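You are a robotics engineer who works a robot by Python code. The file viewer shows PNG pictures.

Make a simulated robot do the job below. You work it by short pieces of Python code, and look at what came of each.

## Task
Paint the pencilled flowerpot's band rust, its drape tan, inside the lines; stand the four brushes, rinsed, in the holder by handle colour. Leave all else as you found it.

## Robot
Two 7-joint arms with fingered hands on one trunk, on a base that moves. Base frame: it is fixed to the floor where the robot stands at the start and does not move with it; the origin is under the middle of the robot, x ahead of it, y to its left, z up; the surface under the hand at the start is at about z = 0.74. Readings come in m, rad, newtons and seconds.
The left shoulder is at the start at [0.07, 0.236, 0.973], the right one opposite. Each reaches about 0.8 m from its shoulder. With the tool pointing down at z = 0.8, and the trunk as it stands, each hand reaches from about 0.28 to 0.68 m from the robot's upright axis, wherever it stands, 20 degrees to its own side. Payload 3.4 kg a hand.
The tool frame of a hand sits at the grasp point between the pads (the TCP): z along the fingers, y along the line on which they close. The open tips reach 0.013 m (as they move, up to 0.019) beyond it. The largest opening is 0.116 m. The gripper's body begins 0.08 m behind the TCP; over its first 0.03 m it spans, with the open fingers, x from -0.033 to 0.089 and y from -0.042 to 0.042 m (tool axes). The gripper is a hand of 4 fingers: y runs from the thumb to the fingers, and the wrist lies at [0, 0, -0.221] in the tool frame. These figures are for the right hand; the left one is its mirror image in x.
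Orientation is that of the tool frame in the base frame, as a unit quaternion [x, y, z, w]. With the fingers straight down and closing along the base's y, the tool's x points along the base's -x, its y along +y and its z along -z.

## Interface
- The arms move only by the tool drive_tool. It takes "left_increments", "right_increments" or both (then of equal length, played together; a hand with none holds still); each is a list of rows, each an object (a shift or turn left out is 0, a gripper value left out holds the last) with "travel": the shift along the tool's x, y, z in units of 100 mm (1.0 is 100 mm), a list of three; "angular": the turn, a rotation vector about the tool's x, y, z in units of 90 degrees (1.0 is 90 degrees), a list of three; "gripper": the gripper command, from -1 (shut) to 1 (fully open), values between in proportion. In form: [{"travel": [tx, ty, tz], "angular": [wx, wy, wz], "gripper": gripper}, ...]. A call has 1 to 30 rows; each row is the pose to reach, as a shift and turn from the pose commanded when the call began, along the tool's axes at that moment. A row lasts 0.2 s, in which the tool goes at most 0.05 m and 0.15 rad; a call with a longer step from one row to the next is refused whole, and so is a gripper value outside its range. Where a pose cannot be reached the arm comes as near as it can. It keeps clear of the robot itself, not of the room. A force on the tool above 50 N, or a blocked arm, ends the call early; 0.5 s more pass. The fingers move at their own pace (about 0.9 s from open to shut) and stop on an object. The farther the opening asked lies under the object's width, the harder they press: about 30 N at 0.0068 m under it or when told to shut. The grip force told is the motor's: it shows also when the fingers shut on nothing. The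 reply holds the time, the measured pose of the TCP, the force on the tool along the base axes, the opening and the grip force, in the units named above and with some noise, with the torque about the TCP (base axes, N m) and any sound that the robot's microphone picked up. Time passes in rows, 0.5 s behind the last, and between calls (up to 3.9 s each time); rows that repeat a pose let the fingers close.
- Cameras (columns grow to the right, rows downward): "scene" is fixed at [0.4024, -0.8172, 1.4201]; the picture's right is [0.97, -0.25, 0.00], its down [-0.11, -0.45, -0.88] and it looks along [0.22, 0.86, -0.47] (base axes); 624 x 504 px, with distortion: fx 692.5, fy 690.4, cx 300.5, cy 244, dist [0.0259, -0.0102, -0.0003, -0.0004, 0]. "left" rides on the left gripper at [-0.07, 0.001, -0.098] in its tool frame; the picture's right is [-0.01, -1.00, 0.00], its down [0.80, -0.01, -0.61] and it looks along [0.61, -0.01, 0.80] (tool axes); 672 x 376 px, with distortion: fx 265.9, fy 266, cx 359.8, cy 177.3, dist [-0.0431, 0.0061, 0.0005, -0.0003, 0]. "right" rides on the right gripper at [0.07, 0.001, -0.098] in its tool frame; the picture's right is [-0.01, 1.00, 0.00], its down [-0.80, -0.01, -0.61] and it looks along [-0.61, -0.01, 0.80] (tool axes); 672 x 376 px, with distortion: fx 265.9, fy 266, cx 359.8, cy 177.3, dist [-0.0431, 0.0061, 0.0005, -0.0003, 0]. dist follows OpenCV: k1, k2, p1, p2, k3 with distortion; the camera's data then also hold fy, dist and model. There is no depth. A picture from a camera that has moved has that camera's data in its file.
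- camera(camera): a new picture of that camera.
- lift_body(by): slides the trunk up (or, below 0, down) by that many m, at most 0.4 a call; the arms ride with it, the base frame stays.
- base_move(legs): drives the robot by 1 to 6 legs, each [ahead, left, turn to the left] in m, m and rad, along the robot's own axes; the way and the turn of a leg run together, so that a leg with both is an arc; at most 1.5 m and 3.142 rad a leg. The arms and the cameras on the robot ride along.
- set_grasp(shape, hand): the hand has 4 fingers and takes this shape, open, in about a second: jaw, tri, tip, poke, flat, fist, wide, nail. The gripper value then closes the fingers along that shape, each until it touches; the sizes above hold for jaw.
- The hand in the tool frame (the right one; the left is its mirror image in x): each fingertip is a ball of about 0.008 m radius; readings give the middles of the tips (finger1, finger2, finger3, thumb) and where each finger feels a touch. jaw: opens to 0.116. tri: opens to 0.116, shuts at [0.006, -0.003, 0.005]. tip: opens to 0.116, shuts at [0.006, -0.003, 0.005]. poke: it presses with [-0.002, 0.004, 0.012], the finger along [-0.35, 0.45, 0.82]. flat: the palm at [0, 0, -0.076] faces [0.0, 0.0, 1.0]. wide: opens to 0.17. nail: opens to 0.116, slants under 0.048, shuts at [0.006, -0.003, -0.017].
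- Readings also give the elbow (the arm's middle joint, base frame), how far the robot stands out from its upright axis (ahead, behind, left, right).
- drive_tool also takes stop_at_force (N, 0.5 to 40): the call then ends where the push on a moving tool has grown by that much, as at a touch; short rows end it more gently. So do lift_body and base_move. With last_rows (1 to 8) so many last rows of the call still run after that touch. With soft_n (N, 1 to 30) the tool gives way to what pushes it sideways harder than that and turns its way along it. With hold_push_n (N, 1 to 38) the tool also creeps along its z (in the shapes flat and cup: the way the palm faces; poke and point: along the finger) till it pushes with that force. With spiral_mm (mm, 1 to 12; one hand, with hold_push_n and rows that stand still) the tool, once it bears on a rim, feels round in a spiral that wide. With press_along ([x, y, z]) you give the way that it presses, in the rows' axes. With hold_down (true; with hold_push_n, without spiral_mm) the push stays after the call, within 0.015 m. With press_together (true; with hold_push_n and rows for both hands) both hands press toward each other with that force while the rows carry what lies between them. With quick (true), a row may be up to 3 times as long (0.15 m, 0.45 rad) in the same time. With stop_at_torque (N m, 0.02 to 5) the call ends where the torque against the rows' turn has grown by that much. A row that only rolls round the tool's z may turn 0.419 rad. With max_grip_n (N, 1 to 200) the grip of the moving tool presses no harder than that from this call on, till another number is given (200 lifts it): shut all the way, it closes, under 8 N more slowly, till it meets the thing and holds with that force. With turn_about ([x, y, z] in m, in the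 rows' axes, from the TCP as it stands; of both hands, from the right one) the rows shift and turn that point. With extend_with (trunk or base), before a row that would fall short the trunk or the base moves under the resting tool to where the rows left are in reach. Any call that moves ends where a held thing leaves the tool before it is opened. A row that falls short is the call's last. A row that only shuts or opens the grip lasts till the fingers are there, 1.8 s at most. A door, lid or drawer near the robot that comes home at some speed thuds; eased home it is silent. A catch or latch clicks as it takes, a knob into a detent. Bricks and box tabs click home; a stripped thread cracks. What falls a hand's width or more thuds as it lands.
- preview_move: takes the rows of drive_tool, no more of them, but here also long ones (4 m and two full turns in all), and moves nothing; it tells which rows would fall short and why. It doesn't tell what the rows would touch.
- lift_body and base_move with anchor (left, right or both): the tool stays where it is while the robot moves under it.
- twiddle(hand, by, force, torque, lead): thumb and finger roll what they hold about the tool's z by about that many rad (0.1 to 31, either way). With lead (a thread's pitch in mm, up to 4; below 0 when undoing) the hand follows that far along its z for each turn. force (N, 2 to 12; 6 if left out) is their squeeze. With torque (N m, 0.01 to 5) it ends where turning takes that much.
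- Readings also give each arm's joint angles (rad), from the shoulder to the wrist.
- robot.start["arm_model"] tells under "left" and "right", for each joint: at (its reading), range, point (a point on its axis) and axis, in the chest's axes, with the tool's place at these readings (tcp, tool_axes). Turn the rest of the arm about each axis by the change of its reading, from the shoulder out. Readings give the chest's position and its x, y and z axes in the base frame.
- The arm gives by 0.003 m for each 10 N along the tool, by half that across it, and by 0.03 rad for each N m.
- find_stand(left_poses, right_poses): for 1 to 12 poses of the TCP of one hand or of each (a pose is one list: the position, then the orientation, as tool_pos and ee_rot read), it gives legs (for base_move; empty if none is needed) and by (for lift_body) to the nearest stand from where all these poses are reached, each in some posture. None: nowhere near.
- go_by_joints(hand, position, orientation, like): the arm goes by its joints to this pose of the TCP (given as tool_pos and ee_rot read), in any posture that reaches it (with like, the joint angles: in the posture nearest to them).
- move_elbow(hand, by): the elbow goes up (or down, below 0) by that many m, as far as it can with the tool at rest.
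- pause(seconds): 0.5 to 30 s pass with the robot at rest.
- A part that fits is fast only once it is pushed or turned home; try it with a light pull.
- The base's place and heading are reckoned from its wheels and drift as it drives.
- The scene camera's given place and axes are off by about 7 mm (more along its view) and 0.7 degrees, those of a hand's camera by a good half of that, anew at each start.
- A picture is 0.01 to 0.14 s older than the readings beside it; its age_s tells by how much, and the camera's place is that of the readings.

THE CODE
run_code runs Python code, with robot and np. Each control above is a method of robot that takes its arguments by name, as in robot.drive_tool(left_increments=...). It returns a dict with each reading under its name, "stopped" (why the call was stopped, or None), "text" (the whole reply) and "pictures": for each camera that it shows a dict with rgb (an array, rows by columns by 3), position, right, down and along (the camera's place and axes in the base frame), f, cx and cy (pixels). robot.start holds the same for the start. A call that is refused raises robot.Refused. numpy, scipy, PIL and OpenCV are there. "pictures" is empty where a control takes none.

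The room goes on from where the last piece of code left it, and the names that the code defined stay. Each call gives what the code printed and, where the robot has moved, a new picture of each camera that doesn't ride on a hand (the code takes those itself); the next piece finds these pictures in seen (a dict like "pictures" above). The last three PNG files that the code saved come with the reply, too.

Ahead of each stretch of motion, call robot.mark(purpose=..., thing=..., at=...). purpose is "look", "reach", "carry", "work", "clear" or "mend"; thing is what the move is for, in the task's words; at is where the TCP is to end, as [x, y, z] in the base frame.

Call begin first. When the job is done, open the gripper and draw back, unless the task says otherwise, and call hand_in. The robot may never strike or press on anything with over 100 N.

Request:
begin()

```text
The code runs in /workdir/runs/start0.
time: 0.0
left_tool_pos: [0.3727, 0.3601, 0.8952]
left_ee_rot: [0.0, 1.0, 0.0, -0.001]
left_ft_force: [0.5, -0.7, -0.2]
left_moment: [0.01, 0.0, 0.0]
left_gripper_width: 0.1158
left_grasp_force: 0.0
left_shape: jaw
left_fingertips: [[-0.0192, 0.0664, 0.0053], [0.0188, 0.0659, 0.0051], [0.019, -0.0662, 0.0055], [-0.019, -0.0661, 0.006]]
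left_joint angles: [1.492, 1.419, -1.005, 2.025, 1.785, -2.011, 2.222]
left_elbow: [0.1366, 0.505, 0.9857]
right_tool_pos: [0.4413, -0.0837, 0.8925]
right_ee_rot: [-0.001, 1.0, -0.001, 0.0]
right_ft_force: [0.8, 0.5, 0.5]
right_moment: [0.0, -0.02, 0.0]
right_gripper_width: 0.1157
right_grasp_force: 0.1
right_shape: jaw
right_fingertips: [[0.0195, 0.0654, 0.0046], [-0.0188, 0.0664, 0.0045], [-0.0186, -0.0657, 0.0047], [0.019, -0.0664, 0.0046]]
right_joint angles: [1.564, 0.466, -1.124, 1.705, 1.625, -2.011, -0.321]
right_elbow: [0.3222, -0.3349, 0.9822]
trunk travel left (down, up): [-0.48, 0.46]
robot x, y, heading: [-0.002, -0.0006, -0.002]
stands out: [0.487, 0.263, 0.571, 0.406]
chest position: [0.0026, 0.0001, 0.9727]
chest axes: [[1.0, 0.0, -0.0025], [0.0, 1.0, -0.001], [0.0025, 0.001, 1.0]]
at 0 s; pictures: scene
```

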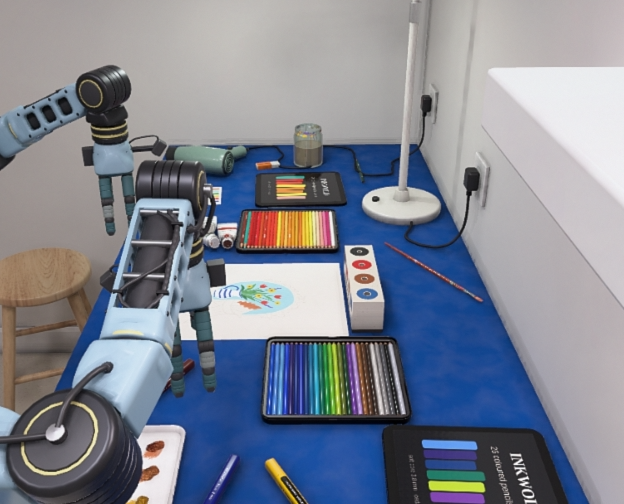

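```python
from PIL import Image
import cv2, json
print(robot.start.keys())
print(robot.start['text'][:3000])
print(robot.start['arm_model'])
def snap(cam, name=None, scale=2):
    r = robot.camera(camera=cam)
    p = r['pictures'][cam]
    im = Image.fromarray(p['rgb'])
    im = im.resize((im.width*scale, im.height*scale), Image.LANCZOS)
    im.save(name or f'{cam}.png')
    return p
pl=snap('left'); pr=snap('right'); ps=snap('scene')
for p in (pl,pr,ps): print({k:v for k,v in p.items() if k!='rgb'})
```

```text
dict_keys(['stopped', 'text', 'time', 'left_tool_pos', 'left_ee_rot', 'left_ft_force', 'left_moment', 'left_gripper_width', 'left_grasp_force', 'left_shape', 'left_fingertips', 'left_joint angles', 'left_elbow', 'right_tool_pos', 'right_ee_rot', 'right_ft_force', 'right_moment', 'right_gripper_width', 'right_grasp_force', 'right_shape', 'right_fingertips', 'right_joint angles', 'right_elbow', 'trunk travel left (down, up)', 'robot x, y, heading', 'stands out', 'chest position', 'chest axes', 'pictures', 'arm_model'])
time: 0.0
left_tool_pos: [0.3727, 0.3601, 0.8952]
left_ee_rot: [0.0, 1.0, 0.0, -0.001]
left_ft_force: [0.5, -0.7, -0.2]
left_moment: [0.01, 0.0, 0.0]
left_gripper_width: 0.1158
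left_grasp_force: 0.0
left_shape: jaw
left_fingertips: [[-0.0192, 0.0664, 0.0053], [0.0188, 0.0659, 0.0051], [0.019, -0.0662, 0.0055], [-0.019, -0.0661, 0.006]]
left_joint angles: [1.492, 1.419, -1.005, 2.025, 1.785, -2.011, 2.222]
left_elbow: [0.1366, 0.505, 0.9857]
right_tool_pos: [0.4413, -0.0837, 0.8925]
right_ee_rot: [-0.001, 1.0, -0.001, 0.0]
right_ft_force: [0.8, 0.5, 0.5]
right_moment: [0.0, -0.02, 0.0]
right_gripper_width: 0.1157
right_grasp_force: 0.1
right_shape: jaw
right_fingertips: [[0.0195, 0.0654, 0.0046], [-0.0188, 0.0664, 0.0045], [-0.0186, -0.0657, 0.0047], [0.019, -0.0664, 0.0046]]
right_joint angles: [1.564, 0.466, -1.124, 1.705, 1.625, -2.011, -0.321]
right_elbow: [0.3222, -0.3349, 0.9822]
trunk travel left (down, up): [-0.48, 0.46]
robot x, y, heading: [-0.002, -0.0006, -0.002]
stands out: [0.487, 0.263, 0.571, 0.406]
chest position: [0.0026, 0.0001, 0.9727]
chest axes: [[1.0, 0.0, -0.0025], [0.0, 1.0, -0.001], [0.0025, 0.001, 1.0]]
{'left': {'at': [1.49156, 1.41825, -1.00514, 2.02406, 1.78582, -2.00992, 2.22111], 'range': [[-1.15192, 2.96706], [-0.40143, 2.56563], [-2.56563, 2.56563], [0.03491, 2.51327], [-2.86234, 2.86234], [-2.00713, 2.00713], [-3.00197, 3.00197]], 'point': [[0.0676, 0.1682, 0.0004], [0.0676, 0.2351, 0.0005], [0.08, 0.3162, -0.0004], [0.1341, 0.5017, 0.0111], [0.2187, 0.4723, 0.0582], [0.3671, 0.3591, 0.1464], [0.3673, 0.3592, 0.0914]], 'axis': [[0.0, -1.0, -0.001], [0.0768, -0.001, 0.997], [-0.1515, -0.9884, 0.0107], [0.4633, -0.0805, -0.8825], [-0.7187, 0.5485, -0.4273], [-0.6054, -0.7959, -0.0034], [-0.004, -0.0012, 1.0]], 'slides': [False, False, False, False, False, False, False], 'tcp': [0.3679, 0.3594, -0.075], 'tool_axes': [[-1.0, 0.0, -0.004], [0.0, 1.0, 0.0012], [0.004, 0.0012, -1.0]]}, 'right': {'at': [1.56416, 0.46565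, -1.12417, 1.70571, 1.6256, -2.01097, -0.32044], 'range': [[-1.15192, 2.96706], [-0.40143, 2.56563], [-2.56563, 2.56563], [0.03491, 2.51327], [-2.86234, 2.86234], [-2.00713, 2.00713], [-3.00197, 3.00197]], 'point': [[0.0676, -0.1702, 0.0001], [0.0676, -0.2371, 0.0], [0.1409, -0.2739, -0.0003], [0.3236, -0.3368, 0.0112], [0.3781, -0.2631, 0.0543], [0.4365, -0.0859, 0.1426], [0.4367, -0.0859, 0.0876]], 'axis': [[0.0, -1.0, -0.001], [-0.0042, 0.001, -1.0], [0.8935, -0.449, -0.0042], [-0.1902, -0.3869, 0.9023], [0.2829, 0.8585, 0.4278], [0.9491, -0.3149, 0.0042], [0.0046, 0.0004, -1.0]], 'slides': [False, False, False, False, False, False, False], 'tcp': [0.4375, -0.0858, -0.0788], 'tool_axes': [[-1.0, -0.0001, -0.0046], [-0.0001, 1.0, 0.0004], [0.0046, 0.0004, -1.0]]}}
{'position': array([0.4432, 0.3623, 0.991 ]), 'right': array([ 9.7e-03, -1.0e+00,  9.0e-04]), 'down': array([-0.7944, -0.0071,  0.6074]), 'along': array([-0.6074, -0.0067, -0.7944]), 'f': 265.9, 'cx': 359.8, 'cy': 177.3, 'fy': 266.0, 'dist': array([-0.0431,  0.0061,  0.0005, -0.0003,  0.    ]), 'model': 'radial', 'age_s': 0.027}
{'position': array([ 0.3708, -0.0839,  0.9871]), 'right': array([ 0.0087,  1.    , -0.002 ]), 'down': array([ 0.7959, -0.0057,  0.6054]), 'along': array([ 0.6054, -0.0069, -0.7959]), 'f': 265.9, 'cx': 359.8, 'cy': 177.3, 'fy': 266.0, 'dist': array([-0.0431,  0.0061,  0.0005, -0.0003,  0.    ]), 'model': 'radial', 'age_s': 0.038}
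{'position': array([ 0.4024, -0.8172,  1.4201]), 'right': array([ 0.9694, -0.2455,  0.    ]), 'down': array([-0.1145, -0.4519, -0.8847]), 'along': array([ 0.2172,  0.8576, -0.4662]), 'f': 692.5, 'cx': 300.5, 'cy': 244.0, 'fy': 690.4, 'dist': array([ 0.0259, -0.0102, -0.0003, -0.0004,  0.    ]), 'model': 'radial', 'age_s': 0.026}
at 0 s; pictures: left.png, right.png, scene.png
```

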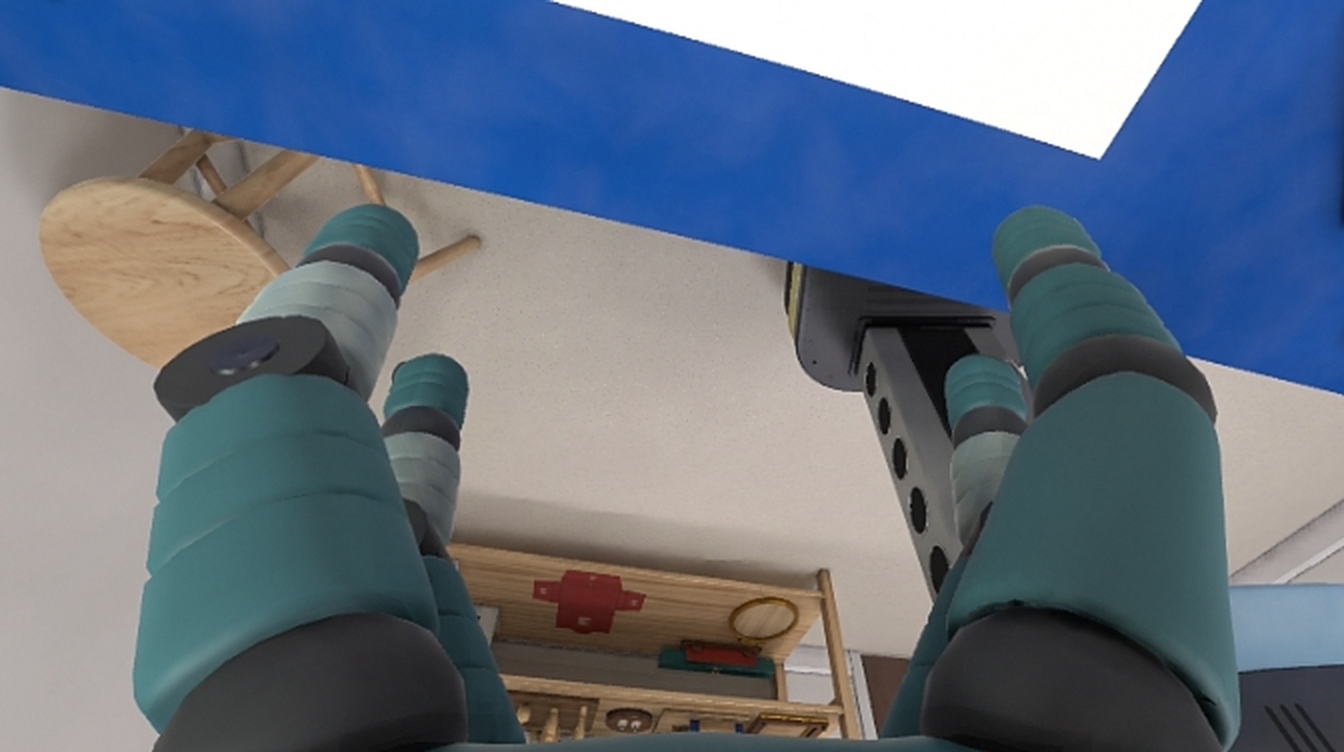

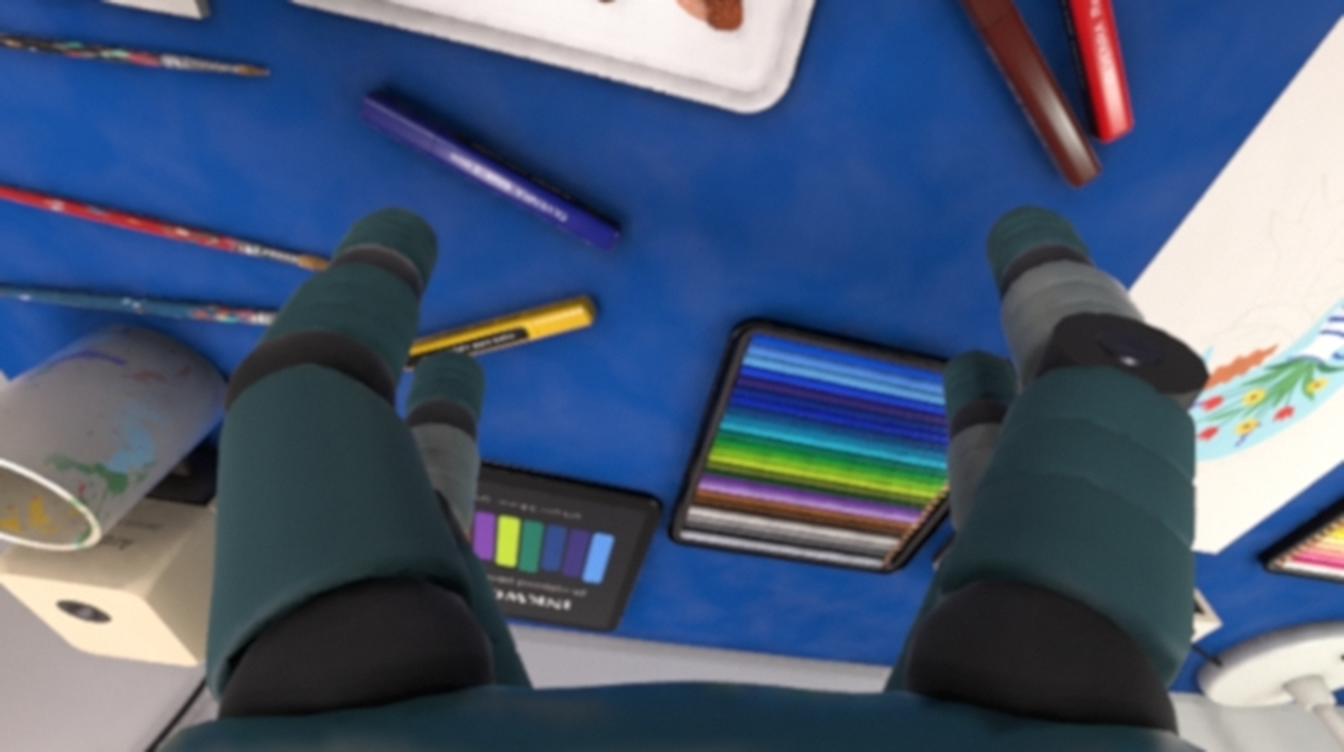

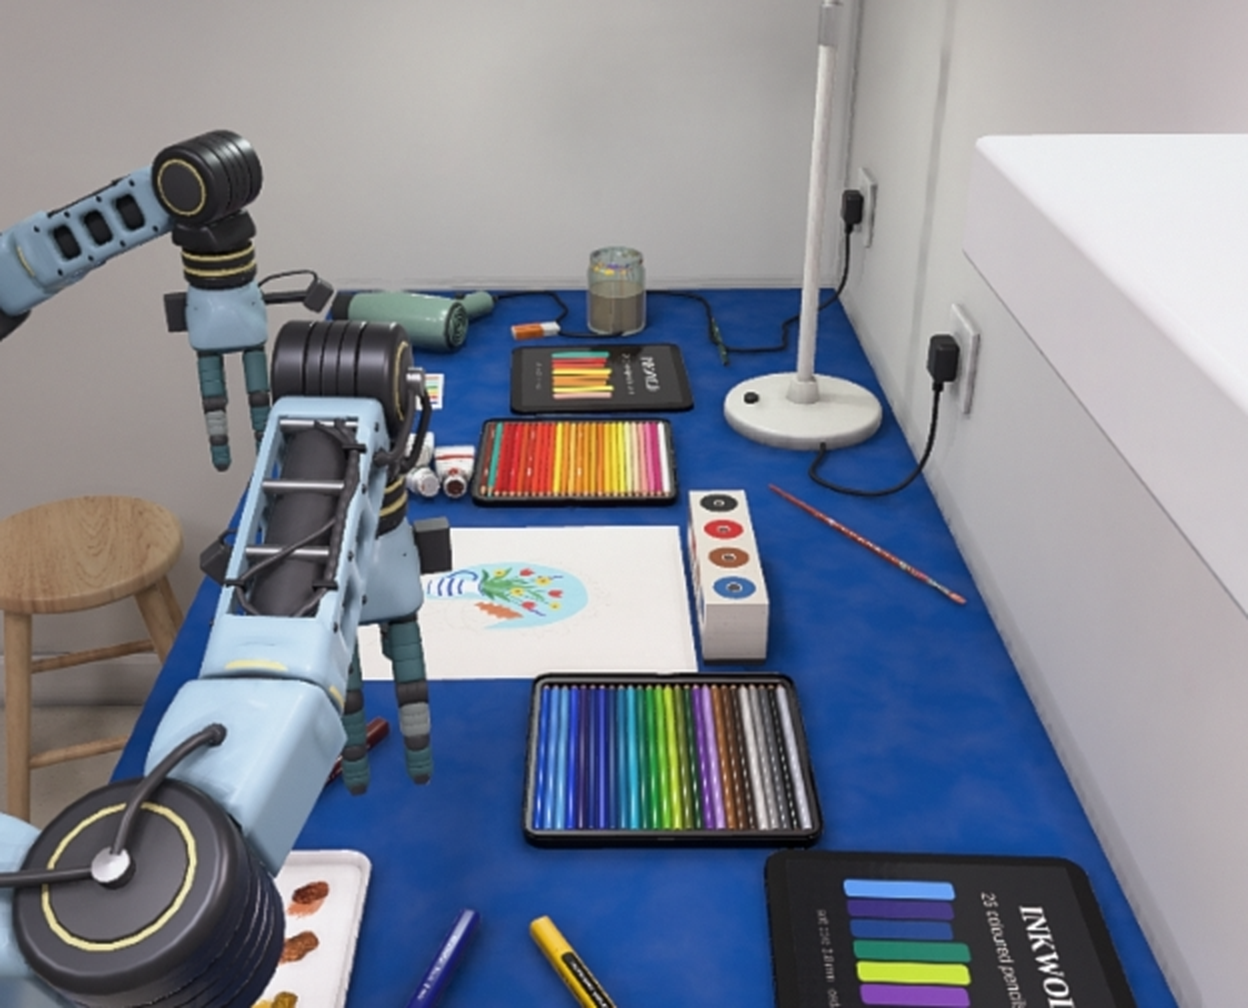

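```python
from scipy.spatial.transform import Rotation as Rot
def Kmat(p): return np.array([[p['f'],0,p['cx']],[0,p.get('fy',p['f']),p['cy']],[0,0,1.]])
def Rcam(p): return np.stack([p['right'],p['down'],p['along']],1)  # cam->base
def ray(p,uv):
    uv=np.atleast_2d(np.array(uv,float))
    n=cv2.undistortPoints(uv.reshape(-1,1,2),Kmat(p),np.array(p['dist'])).reshape(-1,2)
    d=np.c_[n,np.ones(len(n))]@Rcam(p).T
    return d/np.linalg.norm(d,axis=1,keepdims=True)
def bp(p,uv,z=0.74):
    d=ray(p,uv); t=(z-p['position'][2])/d[:,2]
    return np.squeeze(p['position']+d*t[:,None])
def proj(p,X):
    X=np.atleast_2d(np.array(X,float)); c=(X-p['position'])@Rcam(p)
    x=c[:,0]/c[:,2]; y=c[:,1]/c[:,2]; k1,k2,p1,p2,k3=p['dist']
    r2=x*x+y*y; f=1+k1*r2+k2*r2**2+k3*r2**3
    xd=x*f+2*p1*x*y+p2*(r2+2*x*x); yd=y*f+p1*(r2+2*y*y)+2*p2*x*y
    uv=np.c_[p['f']*xd+p['cx'],p.get('fy',p['f'])*yd+p['cy']]
    uv[(c[:,2]<=0)|(r2>4)]=-1e4
    return np.squeeze(uv)
def ortho(p,x0,x1,y0,y1,res=0.001,z=0.74,grid=0.05,name=None,interp=cv2.INTER_CUBIC):
    # up = +x, left = +y
    xs=np.arange(x1,x0,-res); ys=np.arange(y1,y0,-res)
    XX,YY=np.meshgrid(xs,ys,indexing='ij')
    uv=proj(p,np.c_[XX.ravel(),YY.ravel(),np.full(XX.size,z)]).reshape(*XX.shape,2).astype(np.float32)
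    im=cv2.remap(p['rgb'],uv[...,0],uv[...,1],interp)
    if grid:
        im=im.copy()
        for x in np.arange(np.ceil(x0/grid)*grid,x1,grid):
            r=int(round((x1-x)/res)); cv2.line(im,(0,r),(12,r),(255,255,0),1); cv2.putText(im,f'{x:.3f}'.rstrip('0'),(14,r+4),0,0.4,(255,255,0),1)
            for y in np.arange(np.ceil(y0/grid)*grid,y1,grid):
                c=int(round((y1-y)/res)); cv2.drawMarker(im,(c,r),(255,0,255),cv2.MARKER_CROSS,5,1)
        for y in np.arange(np.ceil(y0/grid)*grid,y1,grid):
            c=int(round((y1-y)/res)); cv2.line(im,(c,0),(c,12),(255,255,0),1); cv2.putText(im,f'{y:.3f}'.rstrip('0'),(c-15,24),0,0.4,(255,255,0),1)
    if name: Image.fromarray(im).save(name)
    return im
def crop(p,u0,v0,u1,v1,s=4,name='crop.png'):
    im=Image.fromarray(p['rgb']).crop((u0,v0,u1,v1)); im=im.resize((im.width*s,im.height*s),Image.BICUBIC); im.save(name)
ps0,pl0,pr0=ps,pl,pr
ortho(ps,0.2,1.2,-0.5,1.1,res=0.00125,grid=0.1,name='o_scene.png')
ortho(pr,0.2,1.0,-0.7,0.5,res=0.001,grid=0.1,name='o_right.png')
crop(ps,170,230,420,350,5,'c1.png')
```

```text
at 0 s; pictures: o_scene.png, o_right.png, c1.png
```

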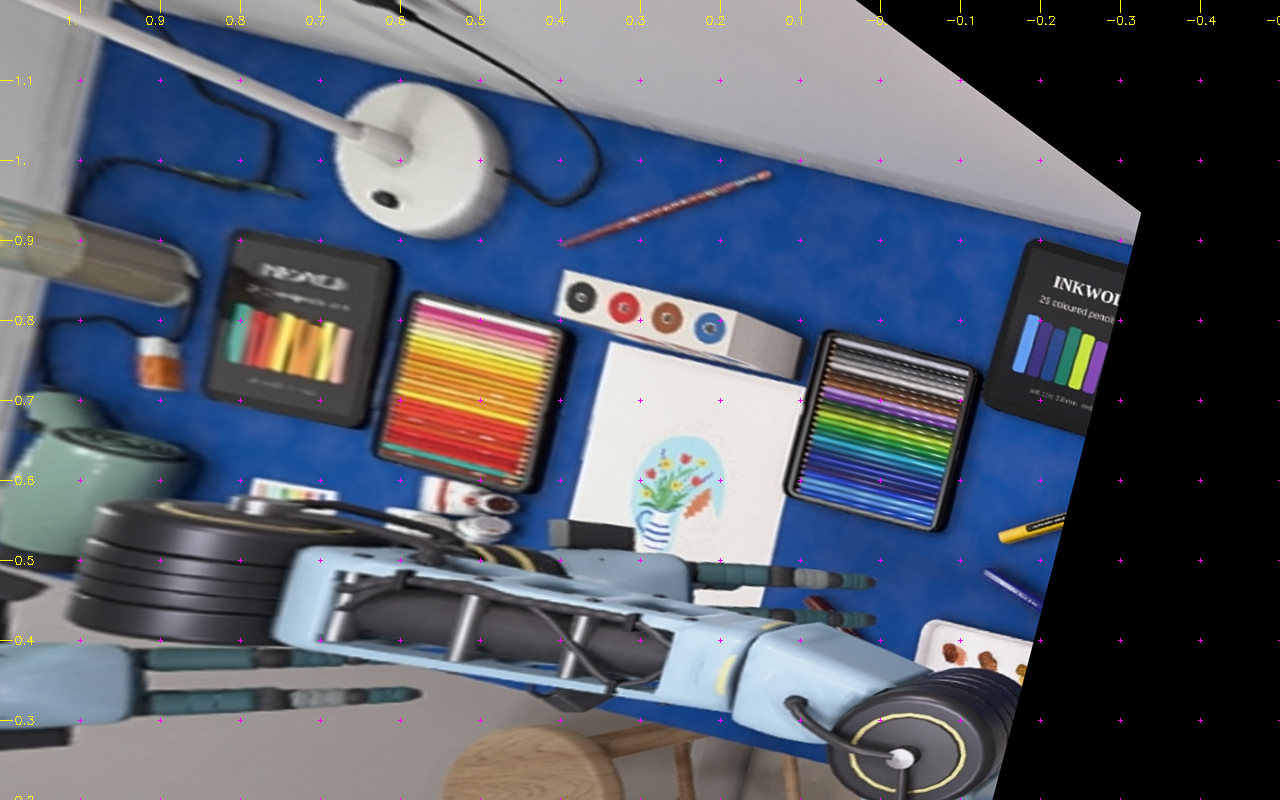

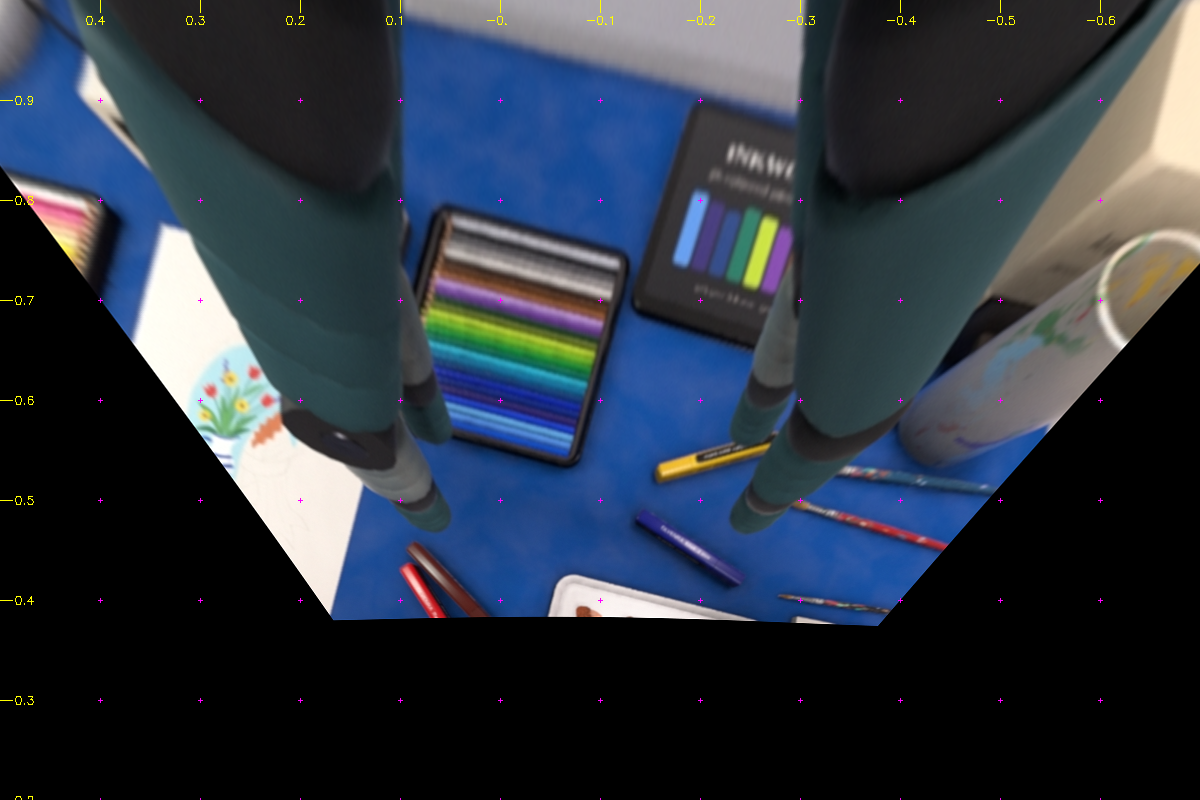

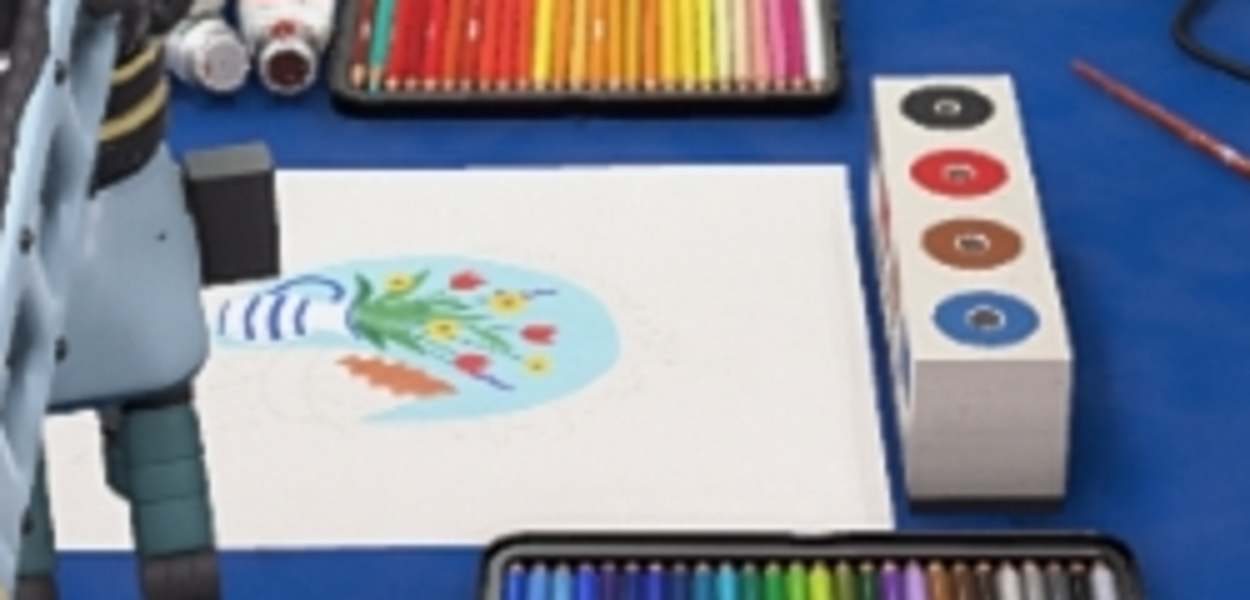

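```python
def avg(cam,n=8):
    acc=None
    for i in range(n):
        p=robot.camera(camera=cam)['pictures'][cam]
        a=p['rgb'].astype(np.float32); acc=a if acc is None else acc+a
    p=dict(p); p['rgbf']=acc/n; p['rgb']=np.clip(acc/n+0.5,0,255).astype(np.uint8)
    return p
ps=avg('scene'); pr=avg('right')
crop(ps,240,110,440,220,6,'c1.png')
crop(ps,335,225,505,340,7,'c2.png')
crop(pr,0,0,250,376,4,'c3.png')
print(robot.camera(camera='scene')['text'])
```

```text
taken
at 0 s; pictures: c1.png, c2.png, c3.png
```

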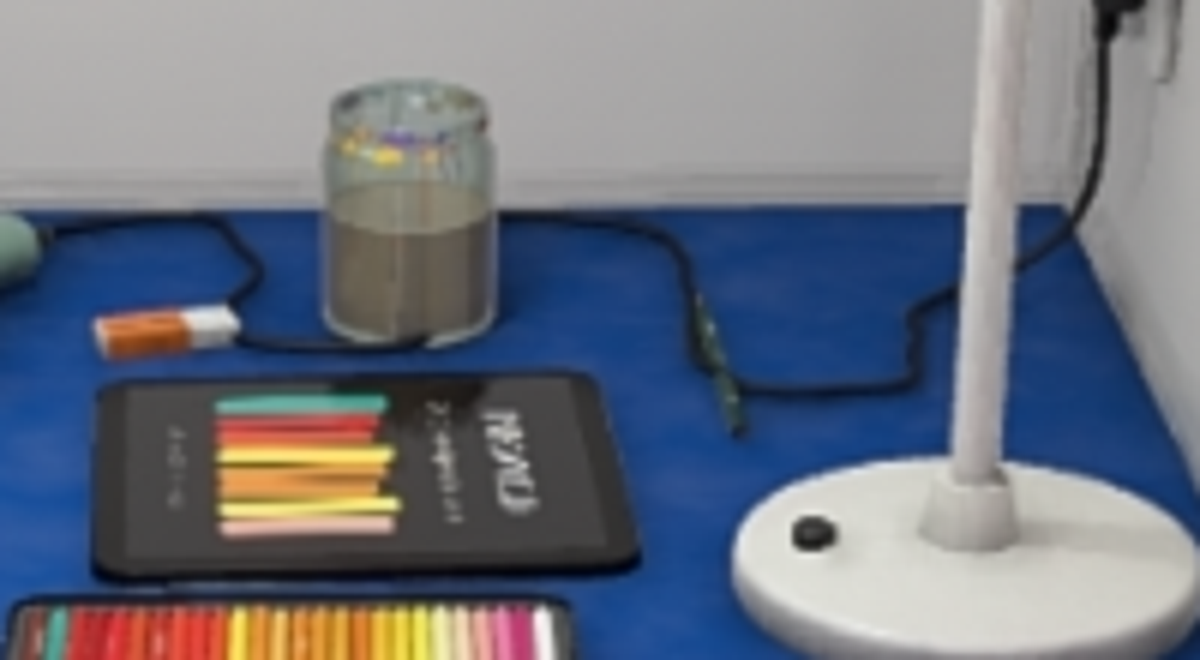

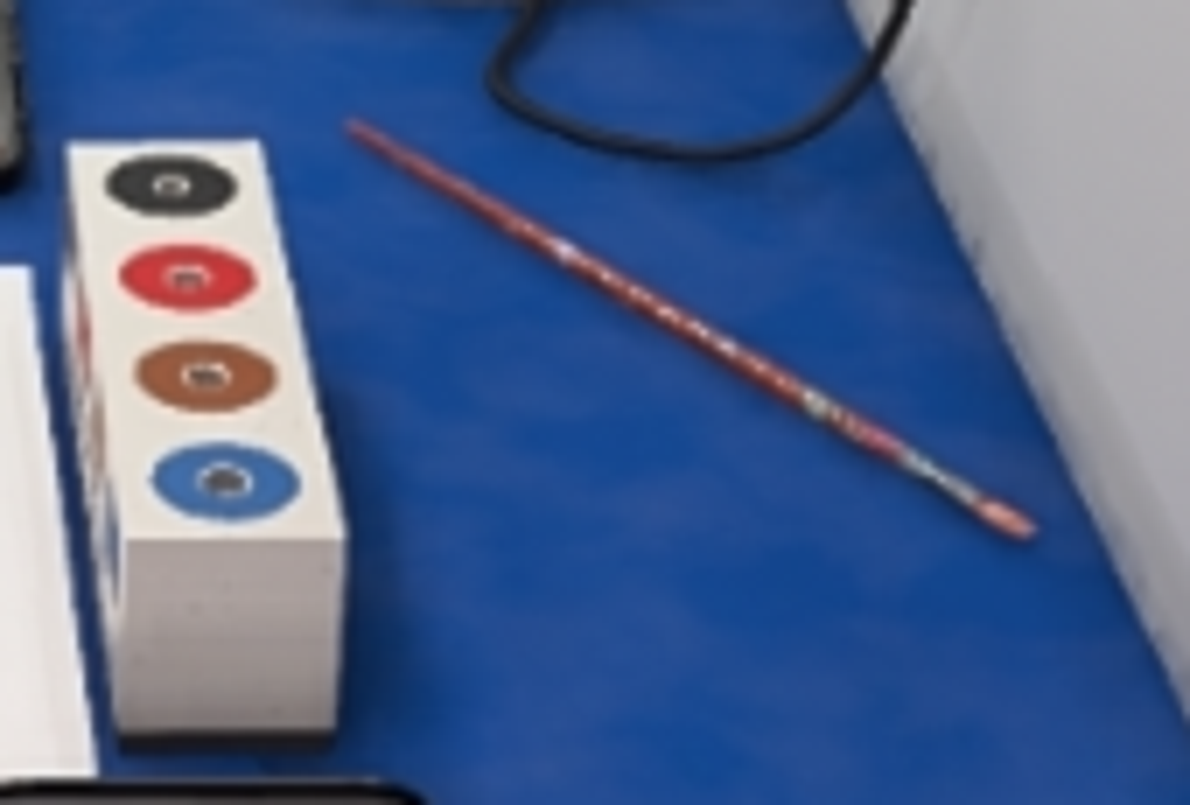

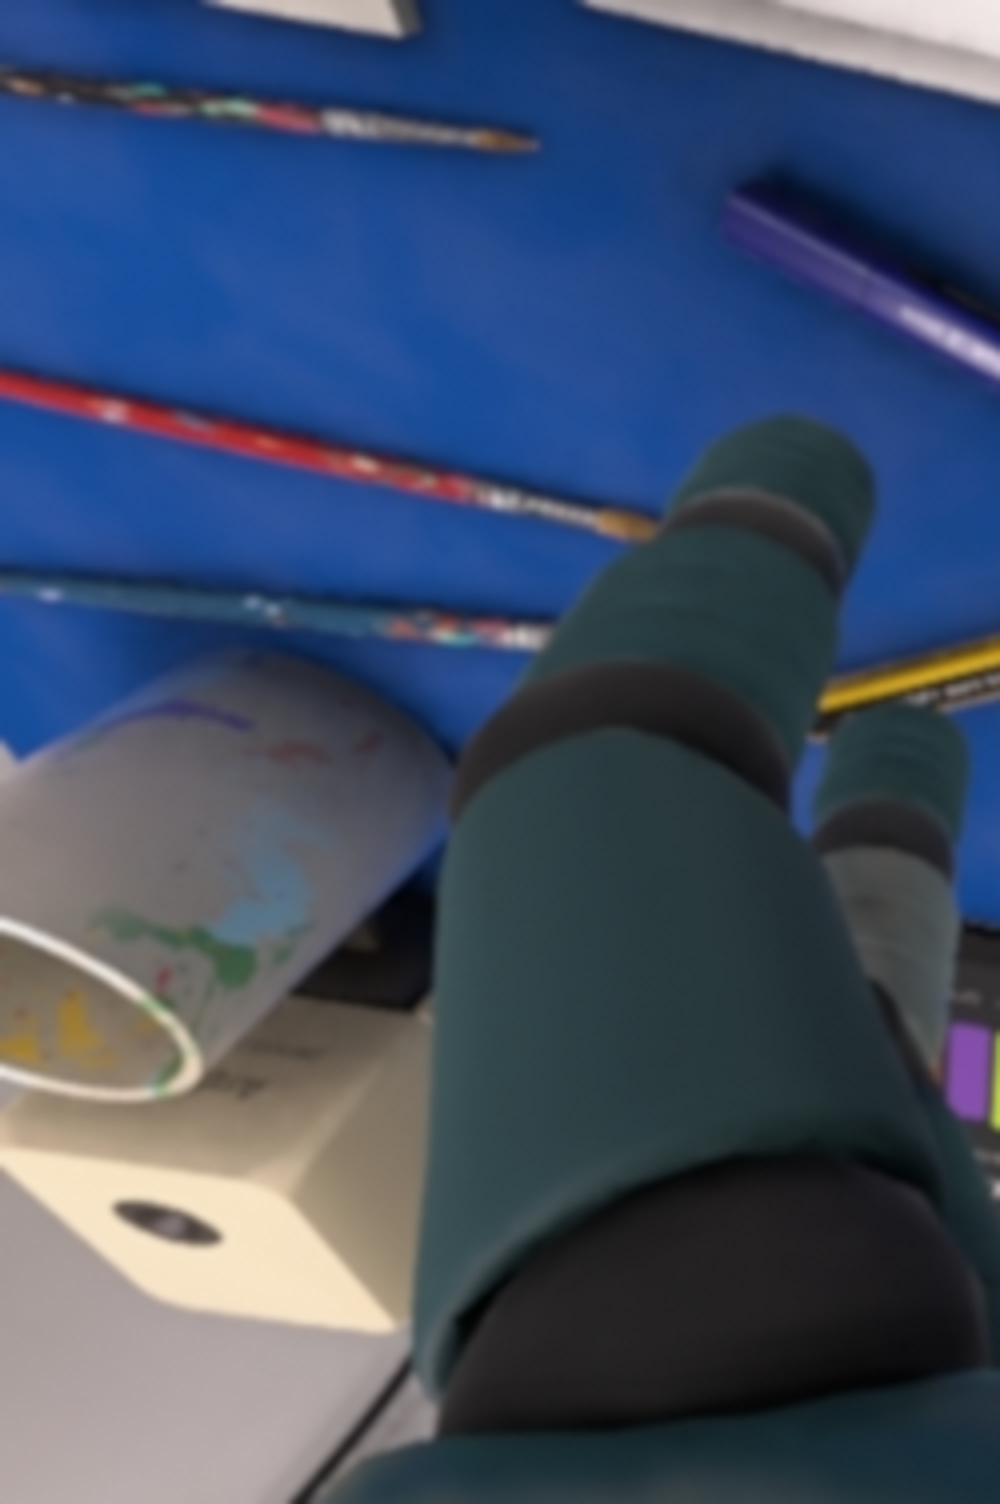

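```python
from scipy.optimize import least_squares
from scipy.spatial.transform import Slerp
np.set_printoptions(precision=4,suppress=True,linewidth=160)
AM=robot.start['arm_model']
def fk(hand,q,pts=False):
    m=AM[hand]; R=np.eye(3); t=np.zeros(3); P=[]
    for i in range(7):
        a=np.array(m['axis'][i]); a=a/np.linalg.norm(a); p=np.array(m['point'][i])
        P.append(R@p+t)
        Ri=Rot.from_rotvec(a*(q[i]-m['at'][i])).as_matrix()
        t=t+R@(p-Ri@p); R=R@Ri
    pos=R@np.array(m['tcp'])+t; Rt=R@np.array(m['tool_axes']).T
    return (pos,Rt,np.array(P)) if pts else (pos,Rt)
S={'last':robot.start}
def chest(r=None):
    r=r or S['last']; return np.array(r['chest position']),np.array(r['chest axes']).T
def meas(hand,r=None):
    r=r or S['last']; return np.array(r[hand+'_tool_pos']),Rot.from_quat(r[hand+'_ee_rot']).as_matrix()
def joints(hand,r=None): return np.array((r or S['last'])[hand+'_joint angles'])
def ik(hand,pos,R,q0,ch=None,w=0.01,margin=0.02):
    cp,cR=ch or chest(); p=cR.T@(np.array(pos)-cp); Rc=cR.T@R
    rg=np.array(AM[hand]['range']); lo=rg[:,0]+margin; hi=rg[:,1]-margin
    q0=np.clip(q0,lo+1e-4,hi-1e-4)
    def f(q,w):
        a,b=fk(hand,q); return np.r_[(a-p),0.2*Rot.from_matrix(b@Rc.T).as_rotvec(),w*(q-q0)]
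    s=least_squares(f,q0,bounds=(lo,hi),args=(w,),max_nfev=40); s=least_squares(f,s.x,bounds=(lo,hi),args=(1e-4,),max_nfev=30)
    e=f(s.x,0); return s.x,np.linalg.norm(e[:3]),np.linalg.norm(e[3:6])/0.2
def unit(v): v=np.array(v,float); return v/np.linalg.norm(v)
def Rzx(z,x):
    z=unit(z); x=np.array(x,float); x=unit(x-z*(x@z)); return np.stack([x,np.cross(z,x),z],1)
def Rz(d): return Rot.from_euler('z',d,degrees=True).as_matrix()
def Rax(a,d): return Rot.from_rotvec(unit(a)*np.radians(d)).as_matrix()
def quat(R): return Rot.from_matrix(R).as_quat().tolist()
CMD={h:meas(h) for h in ('left','right')}
for h in CMD:
    p,R=fk(h,joints(h)); cp,cR=chest(); print(h,cp+cR@p,CMD[h][0])
def interp(start,wps,vmax=0.04,wmax=0.13,n=None,ease=True):
    """start=(p,R); wps list of (p,R); returns list of poses with bounded steps"""
    P=[np.array(start[0],float)]+[np.array(w[0],float) for w in wps]; Rs=[start[1]]+[w[1] for w in wps]
    cost=[max(np.linalg.norm(P[i+1]-P[i])/vmax,Rot.from_matrix(Rs[i].T@Rs[i+1]).magnitude()/wmax,1e-3) for i in range(len(wps))]
    T=np.r_[0,np.cumsum(cost)]; tot=T[-1]
    if n is None: n=int(np.ceil(tot+(1.0 if (ease and tot>2) else 0)))
    n=max(n,1)
    if ease and n>=4:
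        wts=np.ones(n); wts[0]=wts[-1]=0.5; s=np.cumsum(wts)/wts.sum()*tot
    else: s=np.arange(1,n+1)/n*tot
    s=np.minimum(s,tot); sl=Slerp(T,Rot.from_matrix(np.array(Rs))); PP=np.array(P)
    return [(np.array([np.interp(t,T,PP[:,k]) for k in range(3)]),sl(t).as_matrix()) for t in s]
def rows_of(hand,poses,grip=None):
    p0,R0=CMD[hand]; rows=[]
    for i,(p,R) in enumerate(poses):
        row={'travel':(R0.T@(p-p0)*10).tolist(),'angular':(Rot.from_matrix(R0.T@R).as_rotvec()/(np.pi/2)).tolist()}
        if grip is not None:
            g=grip[i] if hasattr(grip,'__len__') else grip
            if g is not None: row['gripper']=float(g)
        rows.append(row)
    return rows
def report(r,hands=('left','right')):
    print('t',r['time'],'stopped',r['stopped'])
    for h in hands:
        p,R=meas(h,r); e=Rot.from_matrix(R@CMD[h][1].T).as_rotvec()
        print(' ',h,p,'dp mm',np.round((p-CMD[h][0])*1000,1),'drot',np.round(e,3),'F',r[h+'_ft_force'],'w',r[h+'_gripper_width'],'gf',r[h+'_grasp_force'],'q',r[h+'_joint angles'])
def drive(left=None,right=None,gl=None,gr=None,quiet=False,**kw):
    n=max(len(left or []),len(right or []))
    def pad(a): return None if a is None else list(a)+[a[-1]]*(n-len(a))
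    left,right=pad(left),pad(right)
    def gp(g): return None if g is None else (list(g)+[g[-1]]*(n-len(g)) if hasattr(g,'__len__') else [g]*n)
    gl,gr=gp(gl),gp(gr)
    nch=int(np.ceil(n/30)); sz=int(np.ceil(n/nch))
    for i in range(0,n,sz):
        a={}
        if left: a['left_increments']=rows_of('left',left[i:i+sz],gl and gl[i:i+sz])
        if right: a['right_increments']=rows_of('right',right[i:i+sz],gr and gr[i:i+sz])
        r=robot.drive_tool(**a,**kw); S['last']=r
        for h,ps_ in (('left',left),('right',right)):
            if ps_: CMD[h]=ps_[i:i+sz][-1]
        if r['stopped']: break
    if not quiet or r['stopped']: report(r,[h for h,x in (('left',left),('right',right)) if x])
    if r['stopped'] or kw.get('hold_push_n') or kw.get('soft_n'):
        for h,ps_ in (('left',left),('right',right)):
            if ps_: CMD[h]=meas(h,r)
    return r
def preview(hand,poses):
    r=robot.preview_move(**{hand+'_increments':rows_of(hand,poses)}); return r['text']
def sim(hand,poses,q=None,ch=None,show=True):
    q=joints(hand) if q is None else q; out=[]
    for p,R in poses:
        q,e1,e2=ik(hand,p,R,q,ch); out.append((q,e1,e2))
        if show:
            cp,cR=ch or chest(); P=fk(hand,q,True)[2]@cR.T+cp
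            print(np.round(p,3),np.round(q,2),round(e1,4),round(e2,3),'elb',np.round(P[3],2),'wr',np.round(P[5],2))
    return q
# candidate look poses
def campose(hand,cpos,R):
    off=np.array([0.07 if hand=='right' else -0.07,0.001,-0.098]); return np.array(cpos)-R@off
for h in ('left','right'): print(h, fk(h,np.zeros(7),True))
```

```text
left [0.3701 0.3598 0.8966] [0.3727 0.3601 0.8952]
right [ 0.4402 -0.086   0.8929] [ 0.4413 -0.0837  0.8925]
left (array([ 0.0695,  0.2361, -0.7979]), array([[ 0.    ,  1.    ,  0.0023],
       [ 1.    , -0.    ,  0.001 ],
       [ 0.001 ,  0.0023, -1.    ]]), array([[ 0.0676,  0.1682,  0.0004],
       [ 0.0676,  0.2351,  0.0005],
       [ 0.0678,  0.2352, -0.0816],
       [ 0.097 ,  0.2354, -0.2729],
       [ 0.0686,  0.2355, -0.3701],
       [ 0.069 ,  0.2358, -0.5765],
       [ 0.0691,  0.2359, -0.6315]]))
right (array([ 0.0694, -0.2363, -0.7984]), array([[ 0.0002,  1.    ,  0.0024],
       [ 1.    , -0.0002,  0.0008],
       [ 0.0008,  0.0024, -1.    ]]), array([[ 0.0676, -0.1702,  0.0001],
       [ 0.0676, -0.2371,  0.    ],
       [ 0.0678, -0.237 , -0.082 ],
       [ 0.0969, -0.2368, -0.2734],
       [ 0.0684, -0.2367, -0.3705],
       [ 0.0689, -0.2365, -0.577 ],
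       [ 0.069 , -0.2364, -0.632 ]]))
at 0 s; pictures: none, as the robot has not moved
```

```python
U=np.array([np.cos(np.radians(-14.2)),np.sin(np.radians(-14.2)),0]); V=np.array([-U[1],U[0],0]); Z=np.array([0,0,1.])
a=np.radians(37.4)
RL_look=Rzx(U*np.sin(a)-Z*np.cos(a),-U)
pL=campose('left',[0.50,0.225,0.74+0.20],RL_look)
RR_look=Rzx(-Z,-V)
pR=campose('right',[0.37,-0.52,1.10],RR_look)
print(pL,pR)
cp,cR=chest(); ch2=(cp+Z*0.12,cR)
stL=(CMD['left'][0]+Z*.12,CMD['left'][1]); stR=(CMD['right'][0]+Z*.12,CMD['right'][1])
sim('left',interp(stL,[(pL,RL_look)]),ch=ch2)
print()
sim('right',interp(stR,[(pR,RR_look)]),ch=ch2)
```

```text
[0.5035 0.2231 0.8196] [ 0.3881 -0.4524  1.002 ]
[0.382 0.35  1.001] [ 1.46  1.42 -1.03  2.05  1.75 -1.93  2.21] 0.0 0.0 elb [0.14 0.5  1.1 ] wr [0.37 0.35 1.22]
[0.401 0.331 0.973] [ 1.41  1.43 -1.06  2.13  1.66 -1.76  2.22] 0.0 0.0 elb [0.13 0.5  1.1 ] wr [0.37 0.34 1.19]
[0.419 0.311 0.945] [ 1.35  1.43 -1.1   2.18  1.56 -1.6   2.23] 0.0 0.0 elb [0.14 0.5  1.09] wr [0.37 0.32 1.16]
[0.438 0.292 0.917] [ 1.29  1.41 -1.15  2.22  1.43 -1.44  2.25] 0.0 0.0 elb [0.14 0.5  1.08] wr [0.37 0.3  1.13]
[0.457 0.272 0.889] [ 1.22  1.38 -1.21  2.24  1.27 -1.29  2.29] 0.0 0.0 elb [0.15 0.5  1.08] wr [0.37 0.29 1.09]
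[0.476 0.252 0.862] [ 1.15  1.33 -1.26  2.24  1.09 -1.16  2.35] 0.0 0.0 elb [0.16 0.49 1.06] wr [0.37 0.28 1.05]
[0.494 0.233 0.834] [ 1.08  1.27 -1.31  2.21  0.89 -1.04  2.41] 0.0 0.0 elb [0.17 0.49 1.05] wr [0.37 0.26 1.02]
[0.504 0.223 0.82 ] [ 1.04  1.23 -1.33  2.18  0.79 -0.98  2.44] 0.0 0.0 elb [0.18 0.48 1.04] wr [0.37 0.26 1.  ]

[ 0.439 -0.1    1.012] [ 1.59  0.53 -1.16  1.73  1.66 -1.99 -0.4 ] 0.0 0.0 elb [ 0.32 -0.35  1.11] wr [ 0.44 -0.1   1.23]
[ 0.434 -0.134  1.011] [ 1.58  0.64 -1.15  1.81  1.69 -1.99 -0.56] 0.0 0.0 elb [ 0.3  -0.38  1.11] wr [ 0.43 -0.13  1.23]
[ 0.429 -0.167  1.01 ] [ 1.57  0.76 -1.14  1.86  1.71 -1.99 -0.74] 0.0 0.0 elb [ 0.29 -0.41  1.11] wr [ 0.43 -0.17  1.23]
[ 0.424 -0.201  1.009] [ 1.57  0.87 -1.13  1.91  1.72 -1.99 -0.92] 0.0 0.0 elb [ 0.27 -0.43  1.1 ] wr [ 0.42 -0.2   1.23]
[ 0.42  -0.235  1.008] [ 1.56  0.98 -1.12  1.94  1.73 -1.99 -1.12] 0.0 0.0 elb [ 0.24 -0.45  1.1 ] wr [ 0.42 -0.23  1.23]
[ 0.415 -0.268  1.007] [ 1.54  1.08 -1.1   1.95  1.73 -1.99 -1.33] 0.0 0.0 elb [ 0.22 -0.47  1.1 ] wr [ 0.41 -0.27  1.23]
[ 0.41  -0.302  1.006] [ 1.53  1.18 -1.09  1.95  1.73 -1.99 -1.55] 0.0 0.0 elb [ 0.2  -0.48  1.1 ] wr [ 0.41 -0.3   1.23]
[ 0.405 -0.335  1.005] [ 1.52  1.27 -1.08  1.94  1.72 -1.99 -1.77] 0.0 0.0 elb [ 0.18 -0.49  1.1 ] wr [ 0.41 -0.33  1.23]
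[ 0.4   -0.369  1.004] [ 1.51  1.35 -1.07  1.92  1.71 -1.98 -2.  ] 0.0 0.0 elb [ 0.15 -0.5   1.1 ] wr [ 0.4  -0.37  1.23]
[ 0.395 -0.402  1.003] [ 1.5   1.42 -1.07  1.88  1.69 -1.98 -2.24] 0.0 0.0 elb [ 0.14 -0.5   1.1 ] wr [ 0.4  -0.4   1.22]
[ 0.391 -0.436  1.002] [ 1.49  1.48 -1.08  1.82  1.67 -1.97 -2.47] 0.0 0.0 elb [ 0.12 -0.51  1.1 ] wr [ 0.39 -0.44  1.22]
[ 0.388 -0.452  1.002] [ 1.49  1.51 -1.08  1.79  1.66 -1.97 -2.59] 0.0 0.0 elb [ 0.11 -0.51  1.1 ] wr [ 0.39 -0.45  1.22]
at 0 s; pictures: none, as the robot has not moved
```

```python
def lift(by,**kw):
    r=robot.lift_body(by=by,**kw); S['last']=r
    for h in CMD: CMD[h]=meas(h,r)
    report(r); print(r['chest position']); return r
robot.mark(purpose='look',thing='pencilled flowerpot, palette and brushes',at=pL.tolist())
lift(0.12)
n=13
r=drive(left=interp(CMD['left'],[(pL,RL_look)],n=n),right=interp(CMD['right'],[(pR,RR_look)],n=n))
print(r['text'])
pl=avg('left'); pr=avg('right')
def save(p,name,s=2):
    im=Image.fromarray(p['rgb']); im.resize((im.width*s,im.height*s),Image.LANCZOS).save(name)
save(pl,'left.png'); save(pr,'right.png')
```

```text
t 2.0 stopped None
  left [0.3737 0.3614 1.0143] dp mm [0. 0. 0.] drot [0. 0. 0.] F [0.0, 0.6, 0.1] w 0.1158 gf 0.2 q [1.504, 1.421, -1.019, 2.023, 1.789, -2.011, 2.22]
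  right [ 0.4405 -0.0847  1.0111] dp mm [0. 0. 0.] drot [0. 0. 0.] F [-0.2, -0.3, -0.6] w 0.1157 gf 0.0 q [1.567, 0.466, -1.129, 1.705, 1.63, -2.007, -0.319]
[0.0029, 0.001, 1.0924]
t 5.9 stopped None
  left [0.5028 0.2221 0.8203] dp mm [-0.7 -1.   0.7] drot [ 0.003 -0.002  0.006] F [-0.6, 0.1, 0.4] w 0.1158 gf 0.0 q [1.066, 1.237, -1.351, 2.197, 0.791, -0.993, 2.461]
  right [ 0.3881 -0.4525  1.0018] dp mm [-0.  -0.1 -0.2] drot [-0.    -0.003 -0.008] F [0.0, -0.1, 0.2] w 0.1157 gf 0.1 q [1.672, 1.518, -1.258, 1.798, 1.672, -1.965, -2.587]
time: 5.9
left_tool_pos: [0.5028, 0.2221, 0.8203]
left_ee_rot: [0.115, 0.94, -0.037, 0.319]
left_ft_force: [-0.6, 0.1, 0.4]
left_moment: [-0.01, 0.05, 0.0]
left_gripper_width: 0.1158
left_grasp_force: 0.0
left_shape: jaw
left_fingertips: [[-0.0192, 0.0664, 0.0053], [0.0188, 0.0659, 0.0051], [0.019, -0.0662, 0.0055], [-0.019, -0.0661, 0.006]]
left_joint angles: [1.066, 1.237, -1.351, 2.197, 0.791, -0.993, 2.461]
left_elbow: [0.1725, 0.4844, 1.0407]
right_tool_pos: [0.3881, -0.4525, 1.0018]
right_ee_rot: [-0.611, 0.791, -0.001, 0.001]
right_ft_force: [0.0, -0.1, 0.2]
right_moment: [0.03, 0.01, -0.01]
right_gripper_width: 0.1157
right_grasp_force: 0.1
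right_shape: jaw
right_fingertips: [[0.0195, 0.0654, 0.0046], [-0.0188, 0.0664, 0.0045], [-0.0186, -0.0657, 0.0047], [0.019, -0.0664, 0.0046]]
right_joint angles: [1.672, 1.518, -1.258, 1.798, 1.672, -1.965, -2.587]
right_elbow: [0.1114, -0.5094, 1.1022]
left joints allow a turn about the tool's z of: [5.76, -0.524]
right joints allow a turn about the tool's z of: [5.585, -0.349]
trunk travel left (down, up): [-0.6, 0.34]
robot x, y, heading: [-0.002, -0.0006, -0.002]
stands out: [0.547, 0.263, 0.552, 0.566]
chest position: [0.0026, -0.0004, 1.09]
chest axes: [[1.0, 0.0, -0.0019], [0.0, 1.0, 0.0004], [0.0019, -0.0004, 1.0]]
at 6 s; pictures: scene, left.png, right.png
```

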